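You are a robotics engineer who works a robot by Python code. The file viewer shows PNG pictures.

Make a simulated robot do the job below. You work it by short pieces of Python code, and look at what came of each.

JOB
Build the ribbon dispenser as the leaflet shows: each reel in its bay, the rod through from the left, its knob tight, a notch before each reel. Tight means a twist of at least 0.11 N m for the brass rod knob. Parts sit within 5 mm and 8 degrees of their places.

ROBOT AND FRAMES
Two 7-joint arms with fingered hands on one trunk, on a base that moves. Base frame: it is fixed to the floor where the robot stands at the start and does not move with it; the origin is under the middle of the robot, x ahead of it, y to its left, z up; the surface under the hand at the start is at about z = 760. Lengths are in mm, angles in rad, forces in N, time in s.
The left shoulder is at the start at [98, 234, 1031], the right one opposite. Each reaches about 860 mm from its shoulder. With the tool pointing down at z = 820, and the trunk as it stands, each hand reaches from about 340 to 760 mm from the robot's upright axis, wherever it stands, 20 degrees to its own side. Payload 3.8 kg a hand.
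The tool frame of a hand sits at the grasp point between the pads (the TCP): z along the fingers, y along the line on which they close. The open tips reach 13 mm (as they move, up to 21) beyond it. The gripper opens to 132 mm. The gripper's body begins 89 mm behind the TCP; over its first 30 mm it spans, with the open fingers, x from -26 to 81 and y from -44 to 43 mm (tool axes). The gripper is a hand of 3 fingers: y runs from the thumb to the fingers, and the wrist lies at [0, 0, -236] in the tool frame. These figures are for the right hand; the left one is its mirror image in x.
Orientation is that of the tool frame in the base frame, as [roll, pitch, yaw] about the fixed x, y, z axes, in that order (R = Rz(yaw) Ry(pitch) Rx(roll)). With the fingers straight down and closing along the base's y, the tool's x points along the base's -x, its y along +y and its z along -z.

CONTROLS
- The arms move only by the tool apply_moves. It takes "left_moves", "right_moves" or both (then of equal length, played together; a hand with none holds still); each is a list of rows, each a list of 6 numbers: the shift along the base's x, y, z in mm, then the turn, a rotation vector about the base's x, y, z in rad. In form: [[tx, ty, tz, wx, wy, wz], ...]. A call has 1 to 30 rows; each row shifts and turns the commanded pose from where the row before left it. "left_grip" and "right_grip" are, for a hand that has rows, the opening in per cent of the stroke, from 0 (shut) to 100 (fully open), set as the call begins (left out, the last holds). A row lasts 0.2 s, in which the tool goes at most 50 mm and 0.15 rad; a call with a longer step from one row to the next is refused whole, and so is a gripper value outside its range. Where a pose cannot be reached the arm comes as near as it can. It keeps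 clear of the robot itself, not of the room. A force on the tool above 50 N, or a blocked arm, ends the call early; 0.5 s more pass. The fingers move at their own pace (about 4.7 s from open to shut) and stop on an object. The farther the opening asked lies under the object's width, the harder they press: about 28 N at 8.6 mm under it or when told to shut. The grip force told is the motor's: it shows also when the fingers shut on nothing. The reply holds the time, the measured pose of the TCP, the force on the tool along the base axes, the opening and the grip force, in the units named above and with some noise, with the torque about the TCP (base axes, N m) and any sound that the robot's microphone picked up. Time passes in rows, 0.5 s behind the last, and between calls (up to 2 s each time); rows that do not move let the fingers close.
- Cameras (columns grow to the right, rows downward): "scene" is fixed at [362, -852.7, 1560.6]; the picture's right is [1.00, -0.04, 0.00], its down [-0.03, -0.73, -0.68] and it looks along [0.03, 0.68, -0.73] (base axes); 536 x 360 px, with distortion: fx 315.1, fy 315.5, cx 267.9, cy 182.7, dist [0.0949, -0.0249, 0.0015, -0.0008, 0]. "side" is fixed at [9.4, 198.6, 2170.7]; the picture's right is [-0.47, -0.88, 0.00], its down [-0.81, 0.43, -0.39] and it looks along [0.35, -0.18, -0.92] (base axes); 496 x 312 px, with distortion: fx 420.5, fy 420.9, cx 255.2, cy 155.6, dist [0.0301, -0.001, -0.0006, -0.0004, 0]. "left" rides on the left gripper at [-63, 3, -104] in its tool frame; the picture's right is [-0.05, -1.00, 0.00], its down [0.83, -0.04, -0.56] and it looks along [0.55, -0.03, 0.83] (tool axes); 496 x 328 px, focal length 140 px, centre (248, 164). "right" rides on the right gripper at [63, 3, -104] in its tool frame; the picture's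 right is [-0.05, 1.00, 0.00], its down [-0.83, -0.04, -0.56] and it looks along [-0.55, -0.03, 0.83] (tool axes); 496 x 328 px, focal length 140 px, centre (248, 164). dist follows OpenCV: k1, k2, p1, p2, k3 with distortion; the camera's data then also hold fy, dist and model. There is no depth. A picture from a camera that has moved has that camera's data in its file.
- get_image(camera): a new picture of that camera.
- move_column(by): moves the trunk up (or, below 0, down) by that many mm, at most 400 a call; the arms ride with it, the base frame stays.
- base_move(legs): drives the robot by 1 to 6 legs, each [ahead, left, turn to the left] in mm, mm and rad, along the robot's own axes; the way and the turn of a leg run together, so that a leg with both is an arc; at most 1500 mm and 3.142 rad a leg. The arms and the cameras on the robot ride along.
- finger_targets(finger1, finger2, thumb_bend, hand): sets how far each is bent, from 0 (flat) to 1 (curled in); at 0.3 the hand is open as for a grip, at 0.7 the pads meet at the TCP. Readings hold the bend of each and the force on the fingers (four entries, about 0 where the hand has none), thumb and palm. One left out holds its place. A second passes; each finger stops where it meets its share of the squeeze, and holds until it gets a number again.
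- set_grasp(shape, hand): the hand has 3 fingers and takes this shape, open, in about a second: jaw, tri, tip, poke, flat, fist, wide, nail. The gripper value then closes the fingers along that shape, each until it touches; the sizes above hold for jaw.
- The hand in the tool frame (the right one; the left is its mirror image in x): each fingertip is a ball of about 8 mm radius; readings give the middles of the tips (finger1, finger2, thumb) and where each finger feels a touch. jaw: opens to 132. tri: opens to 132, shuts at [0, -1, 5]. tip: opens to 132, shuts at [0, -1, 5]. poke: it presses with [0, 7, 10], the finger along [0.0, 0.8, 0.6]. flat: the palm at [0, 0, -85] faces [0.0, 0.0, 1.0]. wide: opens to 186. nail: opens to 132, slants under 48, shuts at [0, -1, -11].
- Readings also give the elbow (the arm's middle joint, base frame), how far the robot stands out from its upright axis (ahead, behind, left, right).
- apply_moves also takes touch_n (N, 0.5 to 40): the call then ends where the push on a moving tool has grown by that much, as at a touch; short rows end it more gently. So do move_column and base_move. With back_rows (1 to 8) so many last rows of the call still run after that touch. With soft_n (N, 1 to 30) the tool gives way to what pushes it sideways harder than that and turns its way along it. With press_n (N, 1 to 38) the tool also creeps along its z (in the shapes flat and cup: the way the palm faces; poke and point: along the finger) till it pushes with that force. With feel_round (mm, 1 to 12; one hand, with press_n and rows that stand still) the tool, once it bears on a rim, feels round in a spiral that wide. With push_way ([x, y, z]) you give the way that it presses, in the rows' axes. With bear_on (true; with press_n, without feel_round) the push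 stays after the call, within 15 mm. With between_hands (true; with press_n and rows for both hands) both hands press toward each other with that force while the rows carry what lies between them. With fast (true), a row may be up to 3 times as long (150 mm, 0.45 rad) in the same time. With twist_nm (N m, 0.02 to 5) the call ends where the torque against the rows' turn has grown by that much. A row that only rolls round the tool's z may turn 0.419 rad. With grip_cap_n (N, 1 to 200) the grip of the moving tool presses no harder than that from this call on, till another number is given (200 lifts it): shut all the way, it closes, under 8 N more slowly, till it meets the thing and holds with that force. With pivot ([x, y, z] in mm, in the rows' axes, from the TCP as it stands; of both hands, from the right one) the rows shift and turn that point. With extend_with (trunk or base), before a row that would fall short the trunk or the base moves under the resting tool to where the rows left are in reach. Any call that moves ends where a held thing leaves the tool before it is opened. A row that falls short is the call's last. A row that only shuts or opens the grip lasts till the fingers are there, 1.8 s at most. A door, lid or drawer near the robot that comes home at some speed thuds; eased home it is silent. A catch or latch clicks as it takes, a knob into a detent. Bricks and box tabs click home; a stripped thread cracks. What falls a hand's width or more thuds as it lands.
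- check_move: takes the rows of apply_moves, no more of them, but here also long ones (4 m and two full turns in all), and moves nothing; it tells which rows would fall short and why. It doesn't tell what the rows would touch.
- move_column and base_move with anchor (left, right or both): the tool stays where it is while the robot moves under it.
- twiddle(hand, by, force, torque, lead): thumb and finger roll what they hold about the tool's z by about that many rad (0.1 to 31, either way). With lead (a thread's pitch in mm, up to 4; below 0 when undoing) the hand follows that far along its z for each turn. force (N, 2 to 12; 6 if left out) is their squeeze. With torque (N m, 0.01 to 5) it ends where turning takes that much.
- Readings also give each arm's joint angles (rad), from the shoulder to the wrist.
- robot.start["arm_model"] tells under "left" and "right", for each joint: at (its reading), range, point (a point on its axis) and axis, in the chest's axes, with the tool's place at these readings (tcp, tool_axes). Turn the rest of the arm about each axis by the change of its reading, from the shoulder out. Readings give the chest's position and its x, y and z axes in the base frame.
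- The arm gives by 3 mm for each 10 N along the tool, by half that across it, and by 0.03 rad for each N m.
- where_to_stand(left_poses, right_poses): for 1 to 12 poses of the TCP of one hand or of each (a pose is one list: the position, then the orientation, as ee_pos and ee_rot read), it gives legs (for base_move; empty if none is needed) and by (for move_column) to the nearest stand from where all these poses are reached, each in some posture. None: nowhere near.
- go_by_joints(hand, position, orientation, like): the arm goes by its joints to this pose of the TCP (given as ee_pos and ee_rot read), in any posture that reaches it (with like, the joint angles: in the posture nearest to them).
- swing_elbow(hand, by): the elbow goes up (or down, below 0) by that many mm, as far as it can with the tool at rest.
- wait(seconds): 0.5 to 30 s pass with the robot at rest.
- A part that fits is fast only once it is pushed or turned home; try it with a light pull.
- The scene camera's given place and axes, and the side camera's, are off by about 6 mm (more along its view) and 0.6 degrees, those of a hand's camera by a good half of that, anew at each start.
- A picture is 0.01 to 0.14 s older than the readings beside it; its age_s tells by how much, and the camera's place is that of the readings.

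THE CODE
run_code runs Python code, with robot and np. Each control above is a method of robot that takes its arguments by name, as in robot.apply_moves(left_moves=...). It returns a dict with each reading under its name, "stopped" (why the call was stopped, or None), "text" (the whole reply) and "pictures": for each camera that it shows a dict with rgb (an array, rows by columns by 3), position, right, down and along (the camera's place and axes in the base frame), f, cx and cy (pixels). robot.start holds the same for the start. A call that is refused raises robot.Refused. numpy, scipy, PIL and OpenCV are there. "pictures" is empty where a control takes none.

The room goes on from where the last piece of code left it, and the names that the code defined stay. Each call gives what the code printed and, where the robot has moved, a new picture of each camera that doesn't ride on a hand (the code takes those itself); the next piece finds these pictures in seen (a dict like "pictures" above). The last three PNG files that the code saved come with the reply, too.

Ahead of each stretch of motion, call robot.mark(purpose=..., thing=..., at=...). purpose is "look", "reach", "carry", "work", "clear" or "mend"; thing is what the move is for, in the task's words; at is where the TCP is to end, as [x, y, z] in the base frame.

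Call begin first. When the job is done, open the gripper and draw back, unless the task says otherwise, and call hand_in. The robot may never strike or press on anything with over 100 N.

Request:
begin()

```text
The code runs in /workdir/runs/start0.
time: 0.0
left_ee_pos: [589.8, 151.4, 970.5]
left_ee_rot: [3.14, 0.0, -3.141]
left_wrist_force: [1.0, 0.2, 0.6]
left_wrist_torque: [0.03, 0.01, -0.02]
left_width: 131.8
left_grasp_force: 0.1
left_shape: jaw
left_bend: [0.3, 0.3, 0.3]
left_finger forces: [0.0, 0.0, 0.1, 0.1, 0.0, 0.0]
left_fingertips: [[-13.0, 73.9, 5.2], [11.9, 73.5, 5.2], [0.4, -75.4, 3.6]]
left_joint angles: [2.159, 0.941, -1.038, 1.312, -1.482, 1.943, -0.674]
left_elbow: [394.4, 351.0, 1099.7]
right_ee_pos: [299.1, -222.4, 1027.4]
right_ee_rot: [-3.141, 0.002, 3.141]
right_wrist_force: [0.2, -0.4, -0.8]
right_wrist_torque: [-0.03, 0.02, -0.02]
right_width: 131.9
right_grasp_force: 0.0
right_shape: jaw
right_bend: [0.3, 0.3, 0.3]
right_finger forces: [0.0, 0.0, 0.1, 0.0, 0.0, 0.0]
right_fingertips: [[12.0, 73.9, 5.2], [-11.6, 73.8, 4.4], [0.6, -74.3, 3.6]]
right_joint angles: [0.763, 2.436, 0.435, 2.208, -0.548, 1.506, 2.492]
right_elbow: [106.0, -451.1, 1259.1]
trunk travel left (down, up): [-324.0, 157.0]
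robot x, y, heading: [-0.8, -0.5, 0.002]
stands out: [676.0, 284.0, 425.0, 527.0]
chest position: [51.2, -0.1, 1024.2]
chest axes: [[0.8574, 0.0, -0.5146], [0.0, 1.0, 0.0], [0.5146, 0.0, 0.8574]]
at 0 s; pictures: scene, side
```

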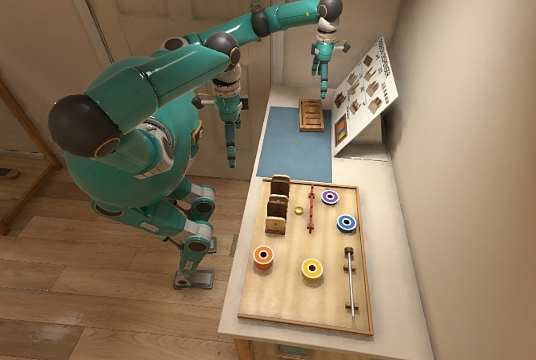

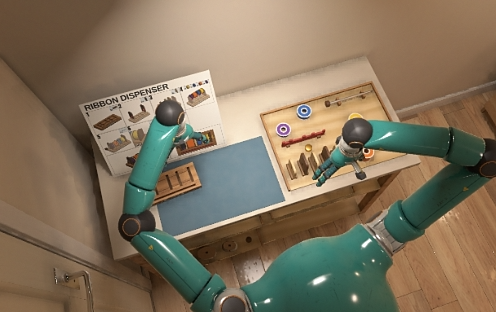

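```python
from PIL import Image
import cv2, json
print(robot.start.keys())
P={}
for c in ['scene','side','left','right']:
    r=robot.get_image(camera=c)
    p=r['pictures'][c]; P[c]=p
    print(c,{k:(v if k!='rgb' else v.shape) for k,v in p.items()})
def save(rgb,name,s=3,box=None):
    im=Image.fromarray(np.asarray(rgb).astype(np.uint8))
    if box: im=im.crop(box)
    im=im.resize((int(im.width*s),int(im.height*s)),Image.LANCZOS); im.save(name)
save(P['left']['rgb'],'l.png');save(P['right']['rgb'],'r.png');save(P['side']['rgb'],'s.png',6,(70,60,270,230))
print(robot.start['arm_model'])
```

```text
dict_keys(['stopped', 'text', 'time', 'left_ee_pos', 'left_ee_rot', 'left_wrist_force', 'left_wrist_torque', 'left_width', 'left_grasp_force', 'left_shape', 'left_bend', 'left_finger forces', 'left_fingertips', 'left_joint angles', 'left_elbow', 'right_ee_pos', 'right_ee_rot', 'right_wrist_force', 'right_wrist_torque', 'right_width', 'right_grasp_force', 'right_shape', 'right_bend', 'right_finger forces', 'right_fingertips', 'right_joint angles', 'right_elbow', 'trunk travel left (down, up)', 'robot x, y, heading', 'stands out', 'chest position', 'chest axes', 'pictures', 'arm_model'])
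scene {'position': array([ 362. , -852.7, 1560.6]), 'right': array([ 0.9993, -0.0385,  0.    ]), 'down': array([-0.0282, -0.7303, -0.6826]), 'along': array([ 0.0263,  0.6821, -0.7308]), 'f': 315.1, 'cx': 267.9, 'cy': 182.7, 'fy': 315.5, 'dist': array([ 0.0949, -0.0249,  0.0015, -0.0008,  0.    ]), 'model': 'radial', 'age_s': 0.073, 'rgb': (360, 536, 3)}
side {'position': array([   9.4,  198.6, 2170.7]), 'right': array([-0.4689, -0.8833,  0.    ]), 'down': array([-0.8119,  0.431 , -0.3939]), 'along': array([ 0.3479, -0.1847, -0.9192]), 'f': 420.5, 'cx': 255.2, 'cy': 155.6, 'fy': 420.9, 'dist': array([ 0.0301, -0.001 , -0.0006, -0.0004,  0.    ]), 'model': 'radial', 'age_s': 0.082, 'rgb': (312, 496, 3)}
left {'position': array([ 651.9,  155.6, 1074.6]), 'right': array([ 0.0525, -0.9986,  0.0016]), 'down': array([-0.831 , -0.0428,  0.5546]), 'along': array([-0.5538, -0.0305, -0.8321]), 'f': 140.1, 'cx': 248.0, 'cy': 164.0, 'age_s': 0.051, 'rgb': (328, 496, 3)}
right {'position': array([ 235.7, -218.2, 1131.2]), 'right': array([ 5.080e-02,  9.987e-01, -3.000e-04]), 'down': array([ 0.8303, -0.042 ,  0.5558]), 'along': array([ 0.5551, -0.0285, -0.8313]), 'f': 140.1, 'cx': 248.0, 'cy': 164.0, 'age_s': 0.032, 'rgb': (328, 496, 3)}
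{'left': {'at': [2.15915, 0.94073, -1.03847, 1.31266, -1.48178, 1.94185, -0.67405], 'range': [[-1.15192, 2.96706], [-0.40143, 2.56563], [-2.56563, 2.56563], [0.03491, 2.51327], [-2.86234, 2.86234], [-2.00713, 2.00713], [-3.00197, 3.00197]], 'point': [[20.0, 173.9, 0.0], [37.0, 233.5, 30.3], [101.5, 276.1, 88.5], [256.3, 349.5, 238.2], [304.0, 299.3, 310.0], [367.2, 152.0, 433.5], [395.5, 152.0, 386.3]], 'axis': [[0.0, -0.9553, -0.2955], [-0.5549, -0.2458, 0.7948], [-0.6669, -0.4396, -0.6016], [0.7305, -0.2267, -0.6442], [-0.3122, 0.7281, -0.6103], [0.6699, 0.6242, 0.402], [-0.5146, 0.0001, 0.8574]], 'slides': [False, False, False, False, False, False, False], 'tcp': [488.8, 152.0, 230.9], 'tool_axes': [[-0.8574, -0.0001, -0.5146], [0.0, 1.0, -0.0001], [0.5146, -0.0001, -0.8574]]}, 'right': {'at': [0.76219, 2.43718, 0.43529, 2.20837, -0.54891, 1.50639, 2.49268], 'range': [[-1.15192, 2.96706], [-0.40143, 2.56563], [-2.56563, 2.56563], [0.03491, 2.51327], [-2.86234, 2.86234], [-2.00713, 2.00713], [-3.00197, 3.00197]], 'point': [[20.0, -173.9, 0.0], [34.1, -241.2, 5.4], [-1.7, -308.1, 65.4], [-73.2, -450.1, 228.3], [-22.4, -382.4, 281.1], [88.9, -221.5, 332.7], [117.2, -221.5, 285.6]], 'axis': [[0.0, -0.9553, 0.2955], [-0.7233, -0.2041, -0.6597], [-0.3705, -0.6915, 0.6201], [-0.8334, 0.5423, 0.1068], [0.5501, 0.7951, 0.2554], [-0.683, 0.6043, -0.4102], [0.515, 0.0001, -0.8572]], 'slides': [False, False, False, False, False, False, False], 'tcp': [210.6, -221.5, 130.1], 'tool_axes': [[-0.8572, 0.0001, -0.515], [0.0, 1.0, 0.0001], [0.515, 0.0001, -0.8572]]}}
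at 0 s; pictures: l.png, r.png, s.png
```

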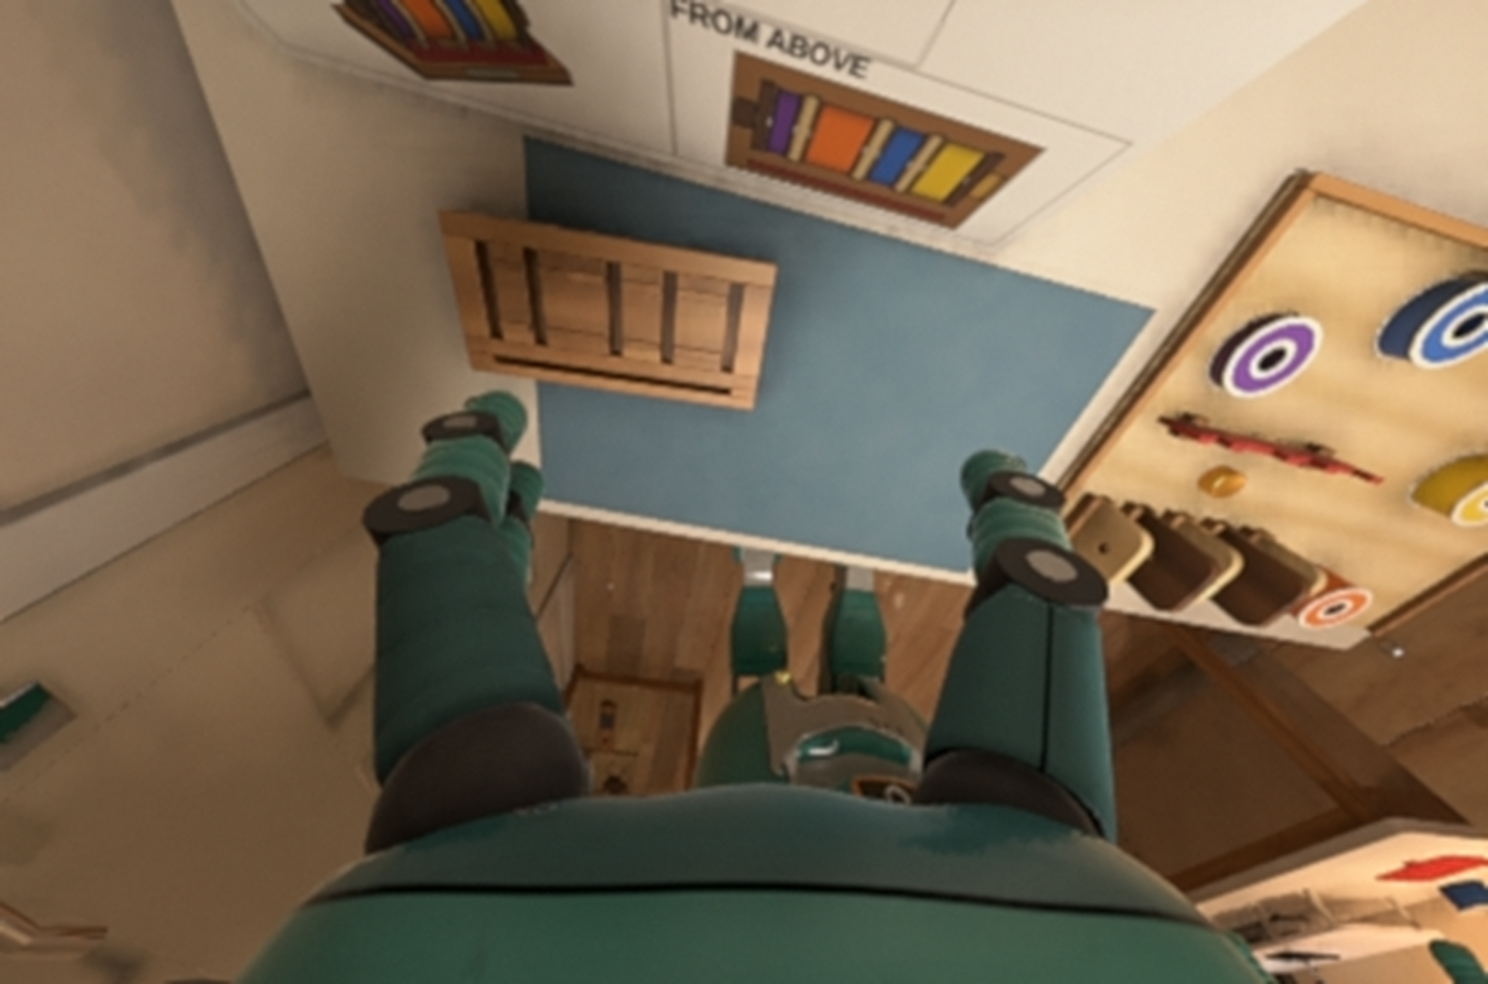

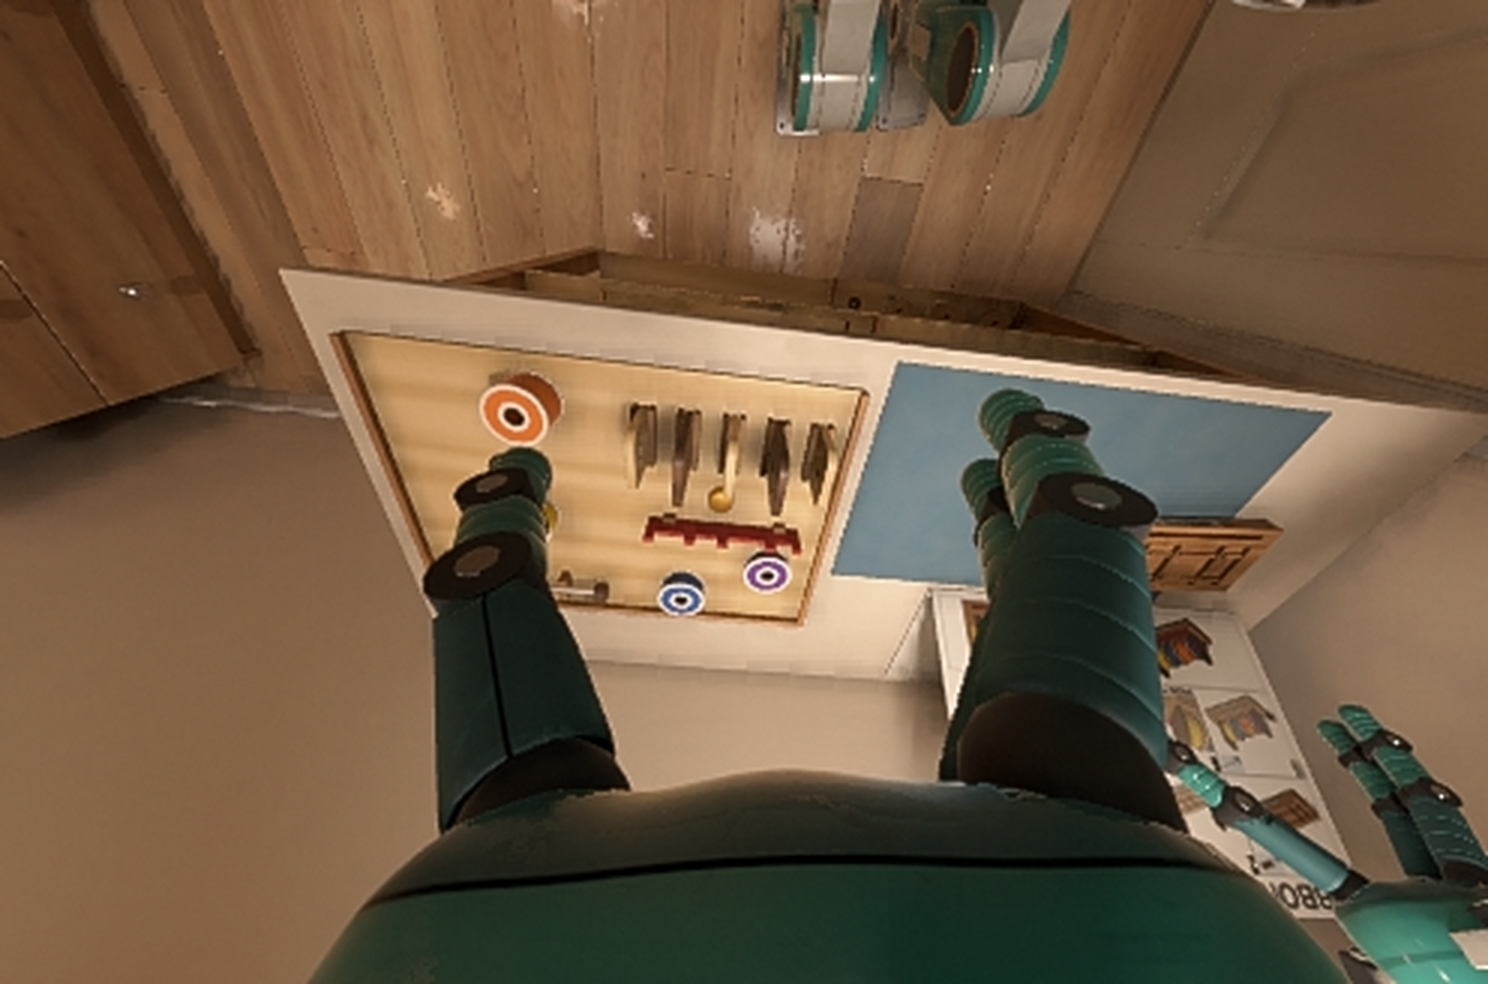

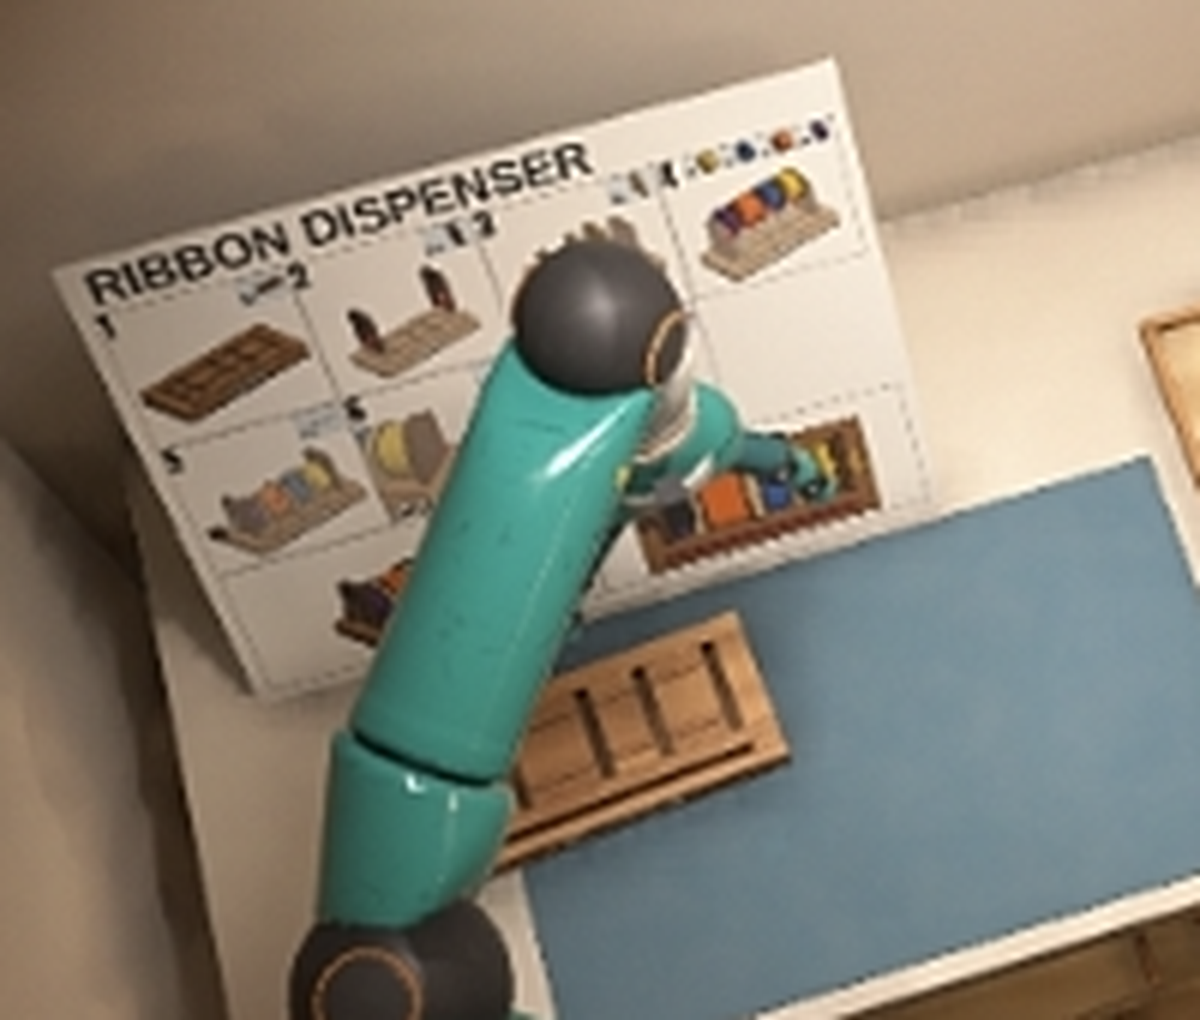

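```python
def grab(c,n=4):
    ims=[]
    for i in range(n):
        r=robot.get_image(camera=c); p=r['pictures'][c]; ims.append(p['rgb'].astype(float))
    p=dict(p); p['rgb']=np.clip(np.mean(ims,0),0,255).astype(np.uint8); return p
for c in P: P[c]=grab(c,6)
P0=dict(P)
save(P['scene']['rgb'],'a.png',7,(225,165,385,345));save(P['scene']['rgb'],'b.png',8,(280,25,410,170));save(P['side']['rgb'],'c.png',8,(250,70,410,200))
```

```text
at 0 s; pictures: a.png, b.png, c.png
```

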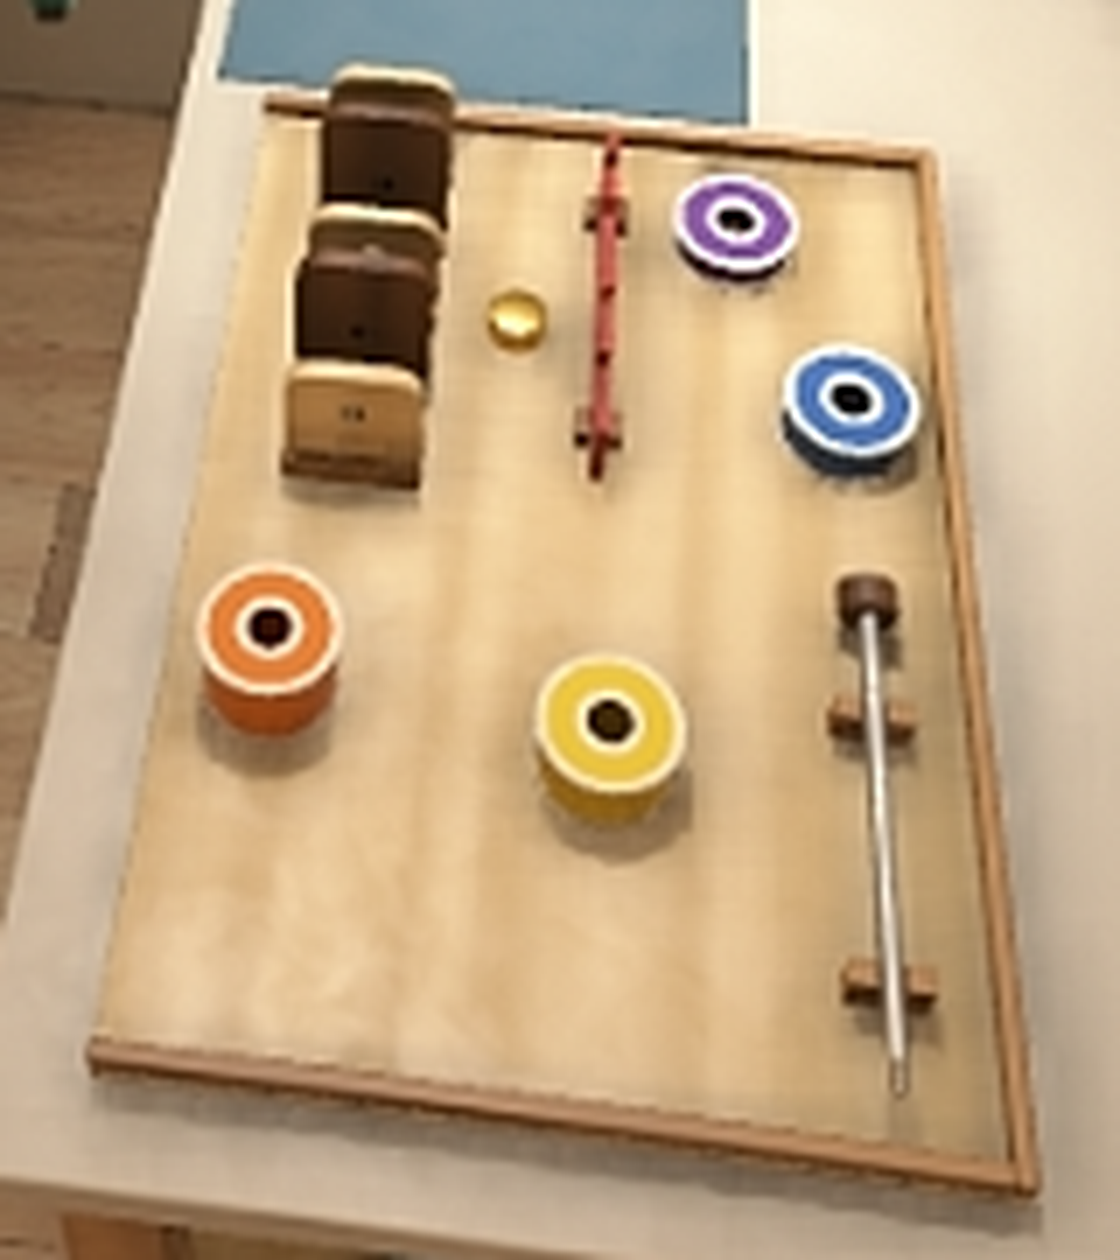

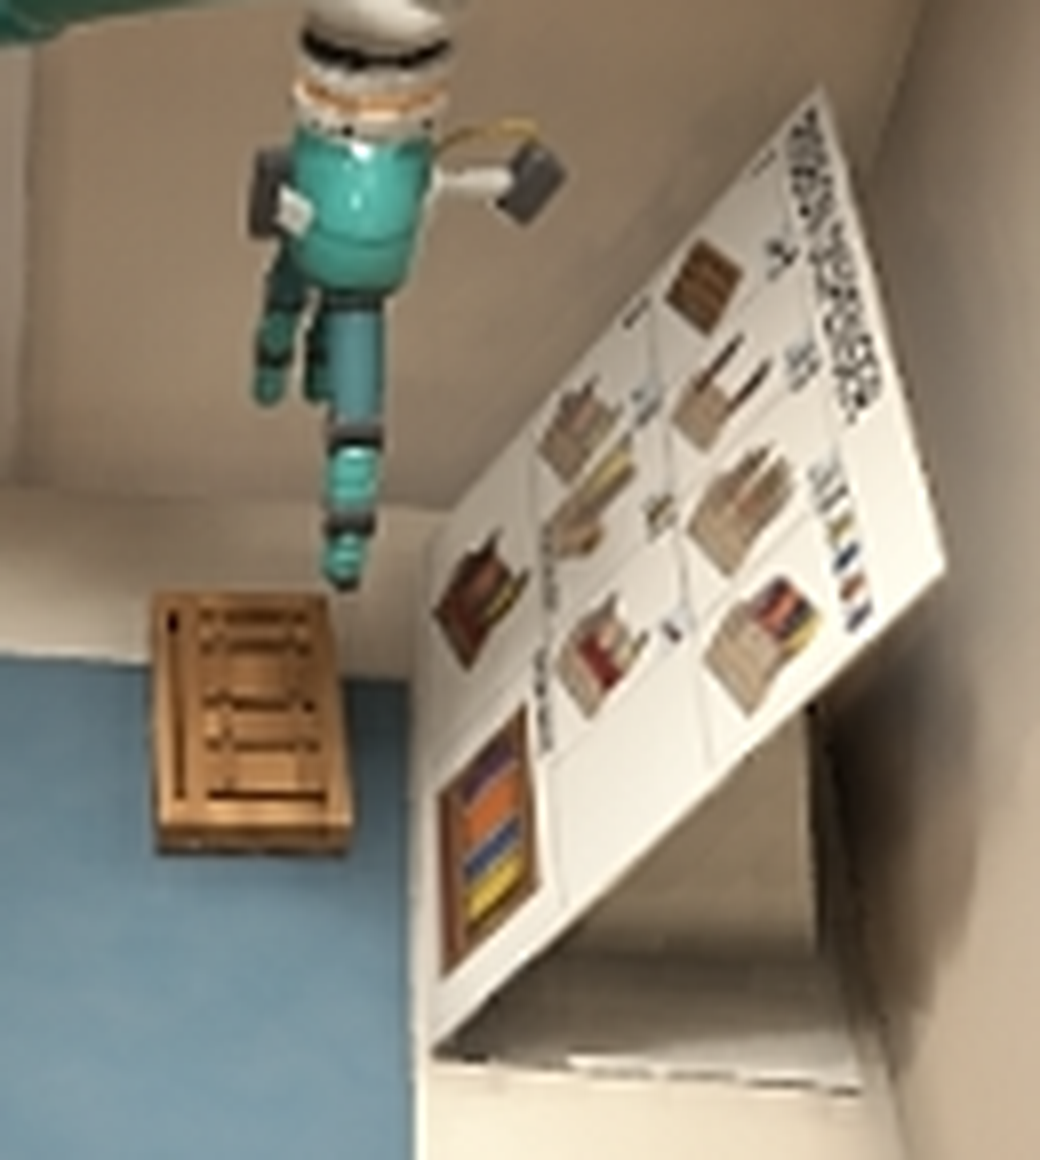

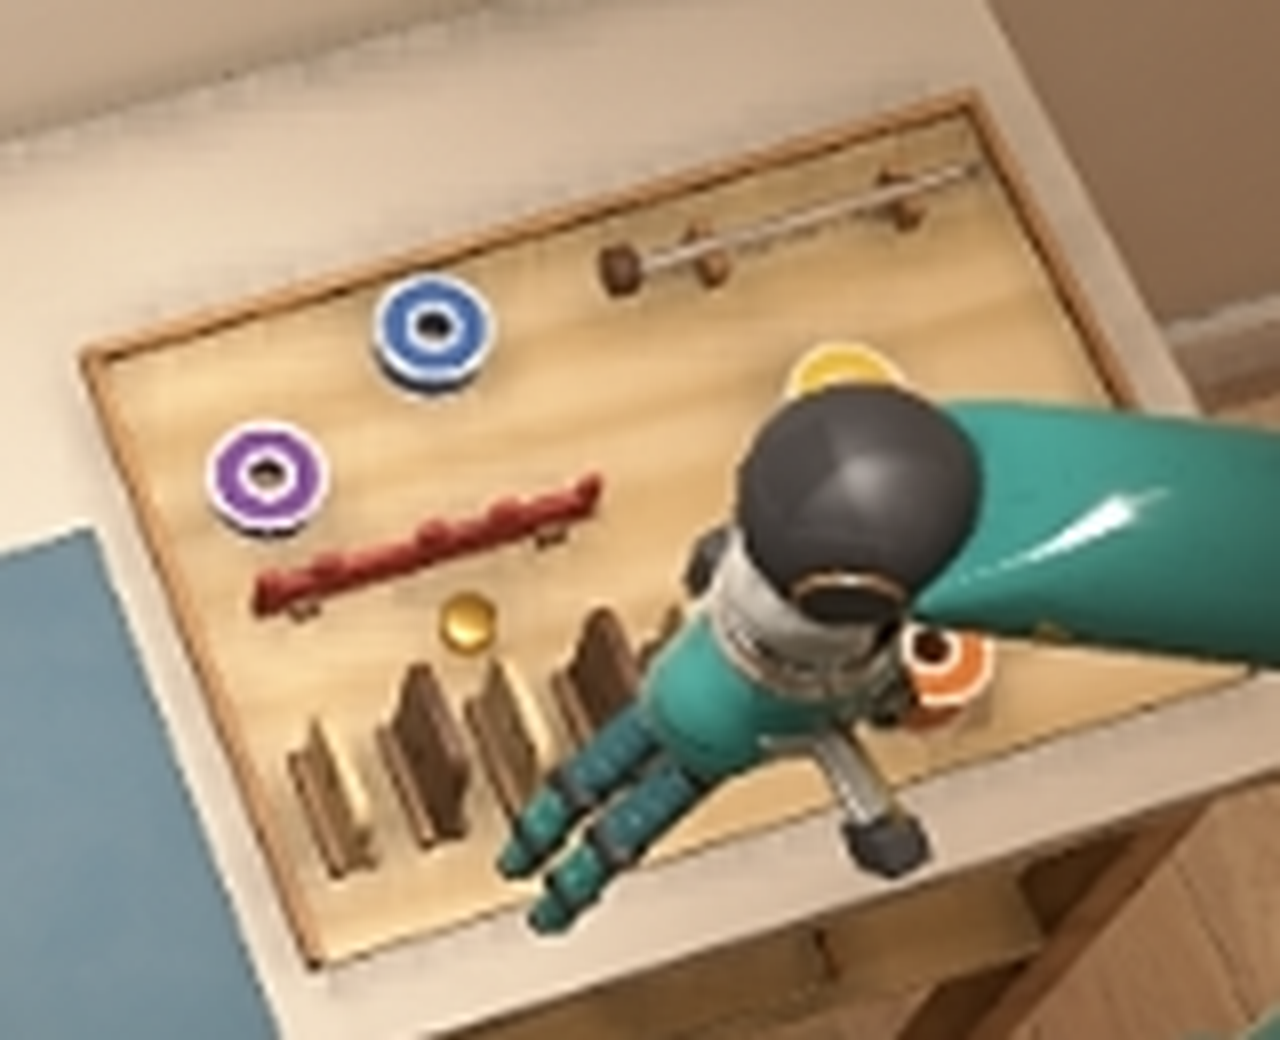

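```python
from scipy.spatial.transform import Rotation as Ro
from scipy.optimize import least_squares
np.set_printoptions(precision=3,suppress=True,linewidth=160)
def camR(p): return np.array([p['right'],p['down'],p['along']])
def camK(p): return np.array([[p['f'],0,p['cx']],[0,p.get('fy',p['f']),p['cy']],[0,0,1.]])
def ray(p,uv):
    d=np.asarray(p.get('dist',np.zeros(5)),float)
    x=cv2.undistortPoints(np.array([[uv]],float),camK(p),d)[0,0]
    v=camR(p).T@np.array([x[0],x[1],1]); return v/np.linalg.norm(v)
def proj(p,X):
    X=np.atleast_2d(np.asarray(X,float)); Xc=(X-p['position'])@camR(p).T
    x=Xc[:,0]/Xc[:,2];y=Xc[:,1]/Xc[:,2]
    k1,k2,p1,p2,k3=p.get('dist',np.zeros(5)); r2=x*x+y*y; f=1+k1*r2+k2*r2**2+k3*r2**3
    xd=x*f+2*p1*x*y+p2*(r2+2*x*x); yd=y*f+p1*(r2+2*y*y)+2*p2*x*y
    return np.c_[p['f']*xd+p['cx'],p.get('fy',p['f'])*yd+p['cy']]
def onz(p,uv,z):
    v=ray(p,uv); return p['position']+v*(z-p['position'][2])/v[2]
def tri(*obs):
    A=np.zeros((3,3));b=np.zeros(3)
    for p,uv in obs:
        v=ray(p,uv);M=np.eye(3)-np.outer(v,v);A+=M;b+=M@p['position']
    X=np.linalg.solve(A,b)
    return X,[float(np.round(np.linalg.norm(np.cross(X-p['position'],ray(p,uv))),1)) for p,uv in obs]
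def uv(x,y,s,box=(0,0)): return (x/s+box[0]-0.5,y/s+box[1]-0.5)
A=lambda x,y:(P0['scene'],uv(x,y,7,(225,165)))
B=lambda x,y:(P0['scene'],uv(x,y,8,(280,25)))
C=lambda x,y:(P0['side'],uv(x,y,8,(250,70)))
S=lambda x,y:(P0['side'],uv(x,y,6,(70,60)))
L=lambda x,y:(P0['left'],uv(x,y,3))
Rr=lambda x,y:(P0['right'],uv(x,y,3))
print('purple',tri(A(736,219),C(267,474),L(1272,357),Rr(767,575)))
print('blue',tri(A(851,398),C(433,325),L(1470,322),Rr(681,600)))
print('orange',tri(A(270,627),C(932,648),L(1335,608),Rr(513,416)))
print('knob',tri(A(517,318),C(468,622),L(1222,481),Rr(720,499)))
print('rodhead',tri(A(866,600),C(620,268),Rr(601,591)))
print('rodtip',tri(A(900,1095),C(980,168)))
print('bar L top',tri(A(613,135),C(265,578),Rr(797,550)))
print('bar R top',tri(A(597,455),C(595,480),Rr(647,540)))
print('tray corner',tri(A(932,150),C(85,355),L(1305,172),Rr(803,623)))
print('tray corner',tri(A(1035,1180),C(972,92)))
print('tray corner',tri(A(265,98),C(312,965),Rr(868,390)))
print('mat corner',tri(A(750,128),C(95,525),L(1155,310),Rr(831,574)))
print('mat corner',tri(A(218,77),Rr(899,362)))
print('base far right',tri(B(352,822),S(737,612),L(777,264)))
print('base near right',tri(B(158,826),S(789,755),L(753,408)))
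print('base far left',tri(B(328,594),L(440,211),Rr(1228,590)))
print('base near left',tri(B(153,594),L(474,370),Rr(1283,528)))
print('div1 top',tri(A(392,75),C(345,775),Rr(828,470)))
print('post1 top',tri(A(388,112),C(445,725),Rr(780,480)))
print('div3 top',tri(A(352,373),Rr(630,455)))
```

```text
purple (array([ 582.973, -210.326,  788.722]), [10.0, 9.5, 7.8, 5.1])
blue (array([ 612.36 , -313.776,  793.989]), [9.1, 10.8, 7.5, 4.5])
orange (array([ 364.842, -420.258,  808.289]), [7.5, 11.7, 6.8, 3.3])
knob (array([ 479.208, -256.448,  780.364]), [9.4, 9.8, 8.5, 3.2])
rodhead (array([ 592.748, -406.881,  797.777]), [7.5, 8.0, 8.4])
rodtip (array([ 560.947, -589.241,  807.005]), [6.0, 6.0])
bar L top (array([ 522.08 , -180.524,  821.066]), [8.7, 2.8, 7.9])
bar R top (array([ 501.036, -336.777,  808.455]), [1.2, 6.0, 6.5])
tray corner (array([ 682.229, -165.533,  779.455]), [12.2, 12.5, 8.5, 6.8])
tray corner (array([ 599.758, -613.269,  801.078]), [5.5, 5.5])
tray corner (array([ 366.515, -119.56 ,  791.742]), [6.1, 3.1, 3.6])
mat corner (array([ 605.951, -133.156,  767.246]), [9.1, 9.7, 7.3, 4.7])
mat corner (array([346.574, -96.282, 785.429]), [3.1, 3.1])
base far right (array([619.305, 134.375, 802.731]), [5.7, 9.2, 9.7])
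base near right (array([526.986, 144.058, 793.134]), [8.1, 8.0, 9.8])
base far left (array([637.99 , 333.41 , 791.311]), [15.0, 8.9, 10.1])
base near left (array([545.971, 343.92 , 787.058]), [15.6, 8.2, 9.3])
div1 top (array([ 419.455, -159.336,  842.313]), [11.1, 3.4, 8.7])
post1 top (array([ 413.783, -201.001,  862.866]), [11.3, 4.8, 8.3])
div3 top (array([ 397.391, -316.868,  835.742]), [5.7, 5.7])
at 0 s; pictures: none, as the robot has not moved
```

```python
def Rof(r,h): return Ro.from_euler('xyz',r[h+'_ee_rot']).as_matrix()
def state(n=5):
    rs=[robot.get_image(camera='side') for i in range(n)]
    return rs
rs=state(3); print(rs[0].keys()); print(rs[0]['text'])
s0=robot.start
def tipsW(r,h): return np.array(r[h+'_ee_pos'])+np.array(r[h+'_fingertips'])@Rof(r,h).T
print(tipsW(s0,'left'),tipsW(s0,'right'))
for c in P0:
    print(c,proj(P0[c],tipsW(s0,'left')).round(1).tolist(),proj(P0[c],tipsW(s0,'right')).round(1).tolist())
from PIL import ImageDraw
def show(p,name,box=None,s=6,pts=(),lines=(),grid=10):
    H,W=p['rgb'].shape[:2]
    if box is None: box=(0,0,W,H)
    im=Image.fromarray(p['rgb']).crop(box); im=im.resize((int(im.width*s),int(im.height*s)),Image.BICUBIC); d=ImageDraw.Draw(im)
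    T=lambda q:((q[0]+.5-box[0])*s,(q[1]+.5-box[1])*s)
    for X in pts:
        x,y=T(proj(p,X)[0] if len(X)==3 else X); d.line([x-5,y,x+5,y],fill=(0,255,0)); d.line([x,y-5,x,y+5],fill=(0,255,0))
    for Ls in lines:
        d.line([T(q) for q in proj(p,Ls)],fill=(0,255,255))
    if name: im.save(name)
    return im
show(P0['scene'],'a.png',(200,60,400,220),6,pts=list(tipsW(s0,'left'))+list(tipsW(s0,'right')))
show(P0['right'],'b.png',(140,110,350,220),7,pts=list(tipsW(s0,'left'))+list(tipsW(s0,'right')))
show(P0['left'],'c.png',(120,0,360,190),6,pts=list(tipsW(s0,'left'))+list(tipsW(s0,'right')));
```

```text
dict_keys(['stopped', 'text', 'taken', 'pictures'])
taken
[[602.756 225.316 965.418]
 [577.856 224.901 965.417]
 [589.445  76.006 966.78 ]] [[ 287.154 -148.496 1022.132]
 [ 310.753 -148.61  1022.979]
 [ 298.463 -296.702 1023.843]]
scene [[321.8, 77.6], [315.1, 77.9], [324.6, 100.0]] [[230.9, 130.2], [239.5, 129.8], [233.1, 167.2]]
side [[158.1, 157.0], [161.4, 163.5], [203.5, 139.9]] [[316.2, 182.4], [312.0, 175.5], [357.2, 156.8]]
left [[160.5, 136.6], [168.9, 161.9], [332.1, 159.0]] [[404.3, 321.7], [414.0, 319.6], [489.0, 322.5]]
right [[444.6, 246.6], [452.5, 241.1], [382.6, 246.0]] [[334.3, 139.1], [327.3, 163.2], [164.6, 159.3]]
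at 0 s; pictures: a.png, b.png, c.png
```

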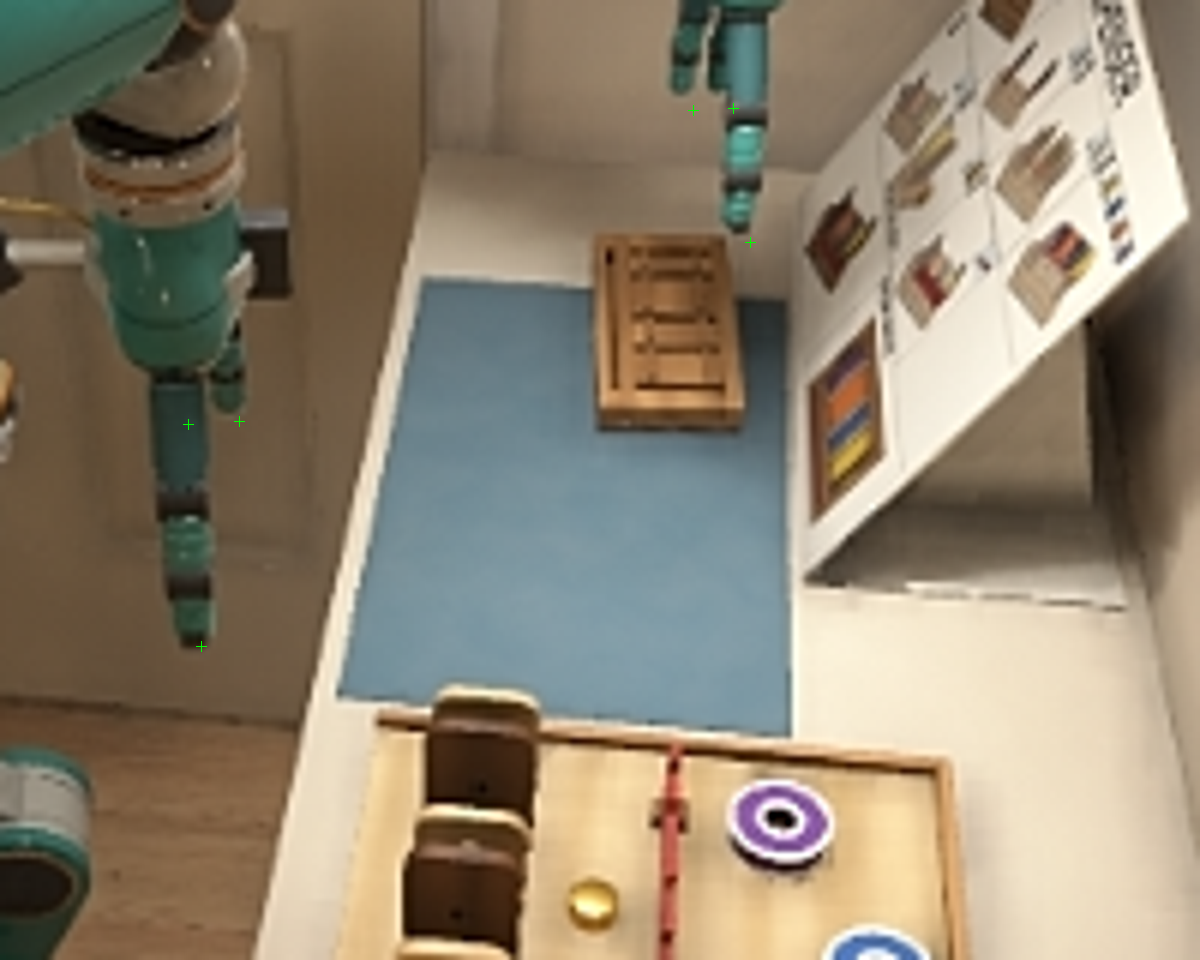

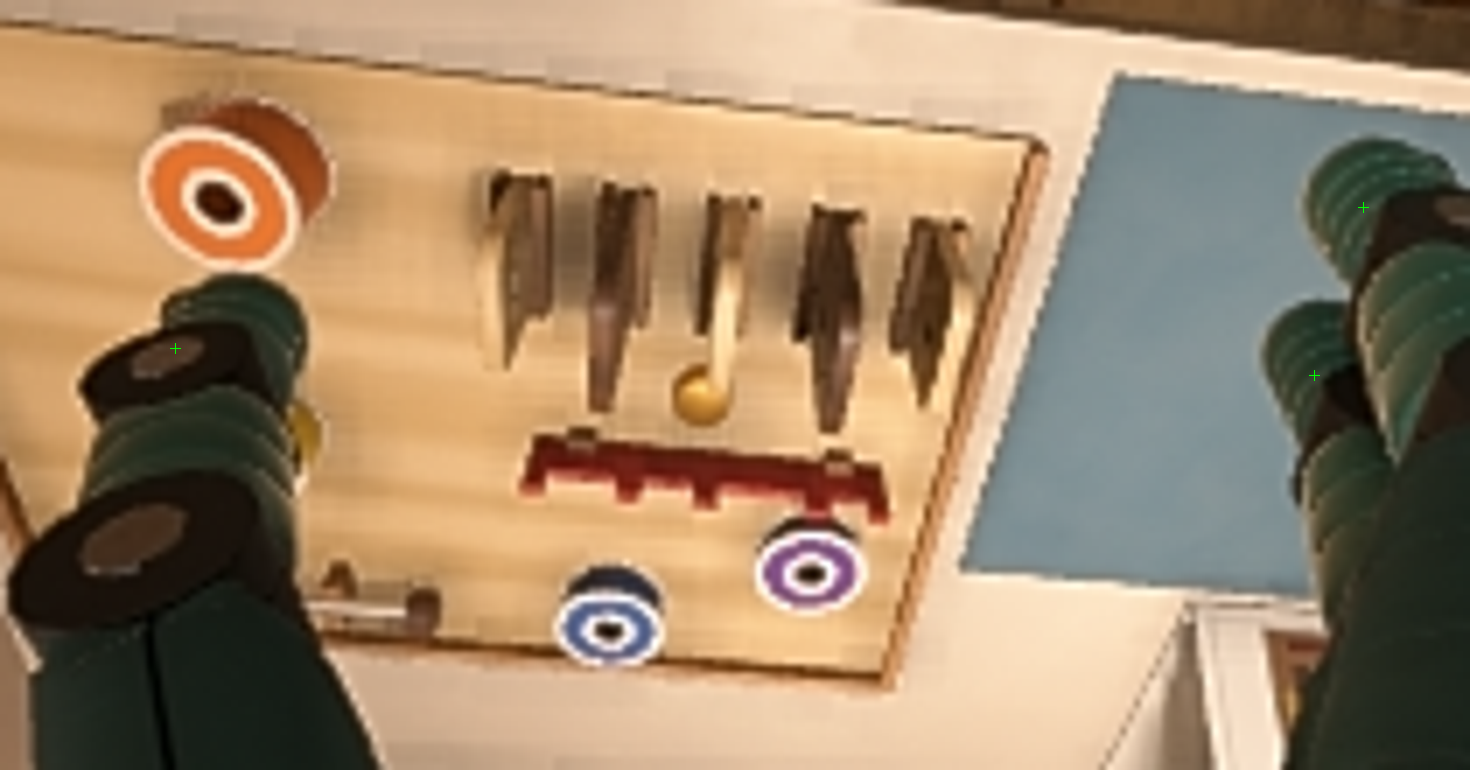

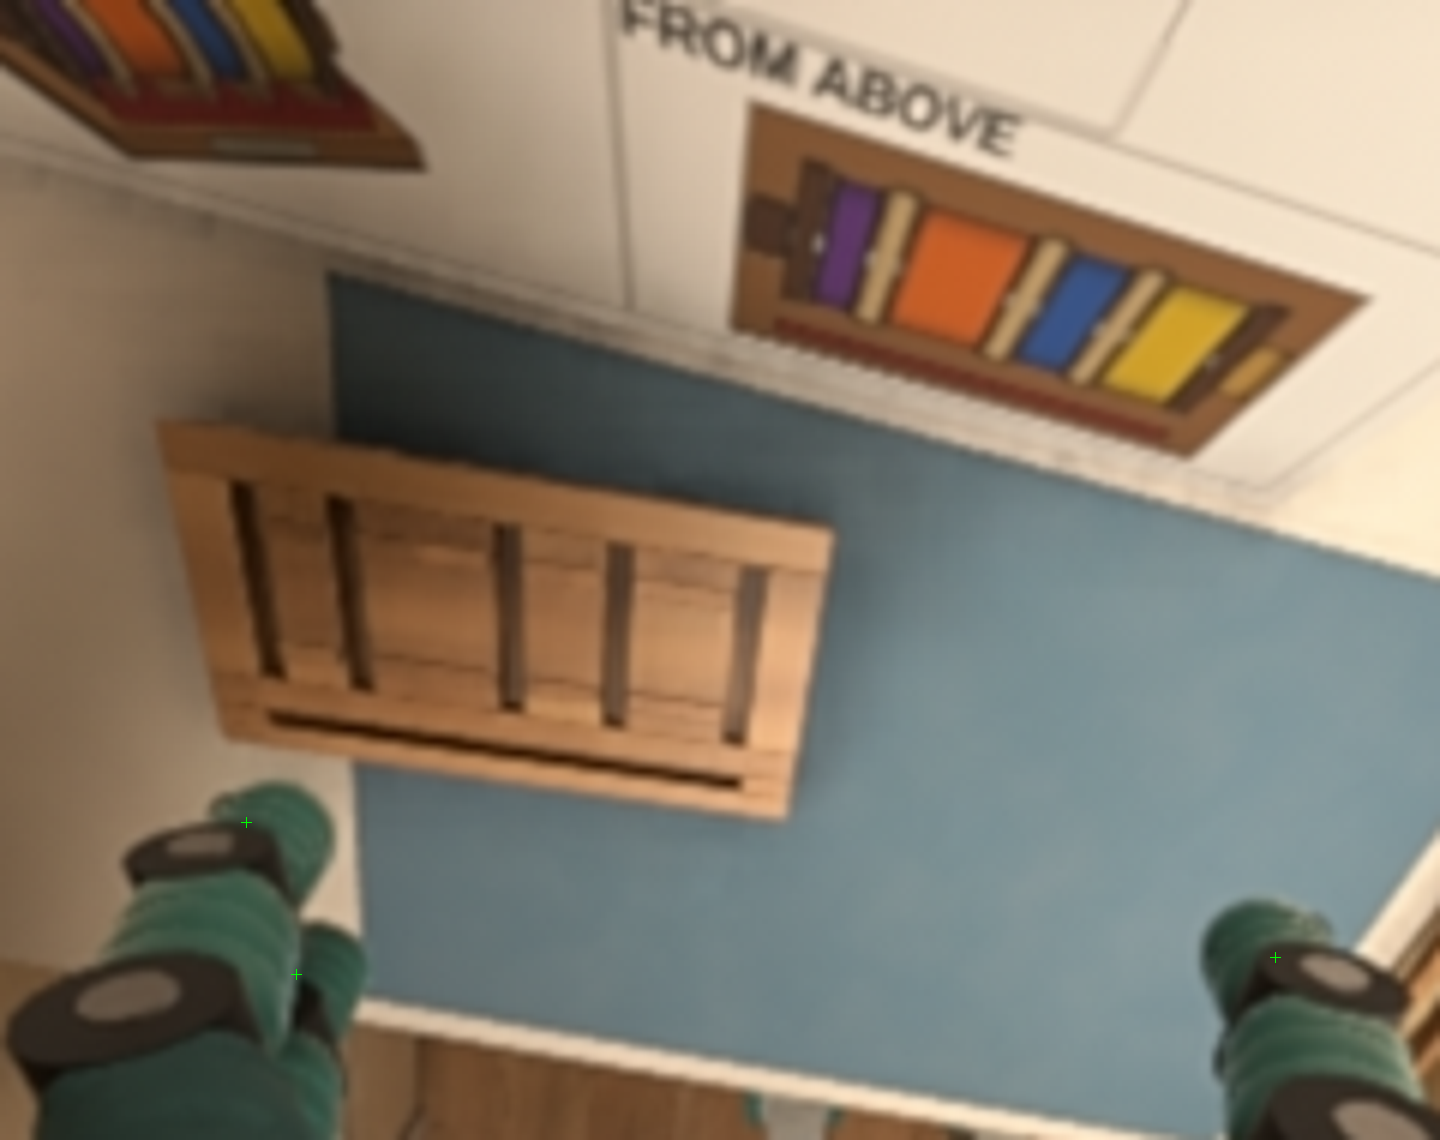

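```python
def grab(c,n=4):
    ps=[robot.get_image(camera=c)['pictures'][c] for i in range(n)]
    p=dict(ps[-1]); p['rgb']=np.clip(np.mean([q['rgb'].astype(float) for q in ps],0),0,255).astype(np.uint8)
    p['position']=np.mean([q['position'] for q in ps],0); p['sd']=np.std([q['position'] for q in ps],0)
    U,_,V=np.linalg.svd(np.mean([camR(q) for q in ps],0)); p['right'],p['down'],p['along']=U@V
    p['cam']=c
    return p
for c in P0: P0[c]=grab(c,6); print(c,P0[c]['position'],P0[c]['sd'])
CAL={c:np.zeros(6) for c in P0}
def fix(p,e=None):
    e=CAL[p['cam']] if e is None else e
    q=dict(p); R=camR(p); q['position']=p['position']+R.T@e[:3]
    q['right'],q['down'],q['along']=Ro.from_rotvec(e[3:]).as_matrix().T@R
    return q
A2=lambda x,y:(P0['scene'],uv(x,y,6,(200,60)))
R2=lambda x,y:(P0['right'],uv(x,y,7,(140,110)))
L2=lambda x,y:(P0['left'],uv(x,y,6,(120,0)))
OBS={
'purple':[A(736,219),C(267,474),L(1272,357),R2(810,573)],
'blue':[A(851,398),C(433,325),L(1470,322),R2(609,630)],
'orange':[A(270,627),C(932,648),L(1335,608),R2(219,202)],
'knob':[A(517,320),C(468,622),L(1222,481),R2(702,395)],
'rodhead':[A(866,600),C(620,268),R2(423,610)],
'matFR':[A(750,130),C(95,525),L(1155,310),R2(960,569)],
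'matNR':[A(218,77),R2(1117,72)],
'matNL':[A2(422,278),L2(362,997),Rr(1333,413)],
'matFL':[A2(786,300),L2(328,270)],
'bFR':[B(352,822),S(737,612),L2(836,529)],
'bNR':[B(158,826),S(789,755),L2(787,819)],
'bFL':[B(328,594),L2(158,421),Rr(1228,590)],
'bNL':[B(153,594),L2(226,740),Rr(1283,528)],
'trayFL':[A(932,150),C(82,353),L(1305,170),R2(888,690)],
}
tl,tr=tipsW(s0,'left'),tipsW(s0,'right')
KNOWN=[(tl[1],A2(683,82),.5),(tl[2],A2(737,217),.5),(tr[1],A2(229,399),.5),(tr[2],A2(194,627),.5),(tr[0],C(548,915),.5),(tr[1],C(517,860),.5),
 (tr[0],R2(1379,203),3),(tr[1],R2(1328,357),3),(tr[2],R2(236,334),3),(tl[0],L2(268,838),3),(tl[2],L2(1263,951),3)]
cams=list(P0); names=list(OBS)
def res(x):
    E={c:x[6*i:6*i+6] for i,c in enumerate(cams)}; X=x[24:].reshape(-1,3); out=[]
    for c in cams:
        s=1 if c in('scene','side') else .55
        out+=list(E[c]/(s*np.array([4,4,8,.007,.007,.007])))
    for n,Xi in zip(names,X):
        for p,u in OBS[n]: out+=list((proj(fix(p,E[p['cam']]),Xi)[0]-u)/.4)
    zs=[X[names.index(n)][2] for n in names if n.startswith('mat')]
    out+=[(z-np.mean(zs))/.3 for z in zs]+[(np.mean(zs)-762)/8]
    zs=[X[names.index(n)][2] for n in ['bFR','bNR','bFL','bNL']]
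    out+=[(z-np.mean(zs))/.3 for z in zs]
    for Xk,(p,u),s in KNOWN: out+=list((proj(fix(p,E[p['cam']]),Xk)[0]-u)/s)
    return np.array(out)
x0=np.r_[np.zeros(24),np.ravel([tri(*OBS[n])[0] for n in names])]
sol=least_squares(res,x0,loss='soft_l1',x_scale='jac')
for i,c in enumerate(cams): CAL[c]=sol.x[6*i:6*i+6]; print(c,CAL[c])
for n,X in zip(names,sol.x[24:].reshape(-1,3)): print(n,X.round(1),[np.round(proj(fix(p),X)[0]-u,1).tolist() for p,u in OBS[n]])
print(sol.cost)
def T(*obs): return tri(*[(fix(p),u) for p,u in obs])
def Z(o,z): return onz(fix(o[0]),o[1],z).round(1)
```

```text
scene [ 362.  -852.7 1560.6] [0. 0. 0.]
side [   9.4  198.6 2170.7] [0. 0. 0.]
left [ 651.9  155.6 1074.6] [0. 0. 0.]
right [ 235.7 -218.2 1131.2] [0. 0. 0.]
scene [ 3.255 -0.759 -7.362 -0.015  0.001  0.01 ]
side [ 1.526 -3.176  2.775 -0.    -0.006 -0.002]
left [-0.534  2.119 -4.797  0.001 -0.     0.001]
right [-3.612  2.332 -5.892 -0.002 -0.001  0.002]
purple [ 588.7 -215.1  783.7] [[0.0, 0.1], [0.1, -0.0], [-0.0, 0.0], [0.1, 0.1]]
blue [ 618.3 -320.   789.8] [[0.3, 0.0], [0.1, -0.2], [-0.1, 0.1], [-0.0, 0.2]]
orange [ 367.5 -425.7  805.6] [[0.1, -0.1], [-0.1, -0.0], [-0.0, -0.0], [-0.2, -0.1]]
knob [ 483.6 -261.3  775.1] [[0.1, 0.0], [0.0, 0.1], [-0.1, 0.1], [-0.1, 0.1]]
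rodhead [ 603.5 -413.8  786.2] [[-0.0, 0.1], [0.1, 0.3], [0.2, 0.4]]
matFR [ 611.7 -137.3  759.8] [[-0.3, -0.4], [-0.1, 0.4], [0.1, -0.3], [-0.5, -0.3]]
matNR [352.3 -90.8 759.8] [[0.1, 0.2], [0.1, -0.0]]
matNL [424.7 332.2 759.8] [[0.3, -0.3], [0.1, 0.1], [0.0, -0.0]]
matFL [684.2 286.7 759.8] [[0.1, 0.0], [-0.0, 0.0]]
bFR [627.2 134.2 781.2] [[0.2, 0.9], [-0.1, -0.1], [-0.1, 0.1]]
bNR [530.6 143.5 781.2] [[-0.1, -0.2], [0.2, -0.1], [-0.1, -0.1]]
bFL [644.8 336.6 781.2] [[-0.2, 0.2], [-0.3, 0.1], [-0.9, 0.1]]
bNL [550.3 344.6 781.1] [[-0.1, -0.0], [0.2, -0.1], [0.3, 0.3]]
trayFL [ 690.9 -169.5  771.8] [[-0.2, 0.6], [-0.8, 0.1], [0.3, 0.0], [1.0, -0.7]]
24.455570605371264
at 0 s; pictures: none, as the robot has not moved
```

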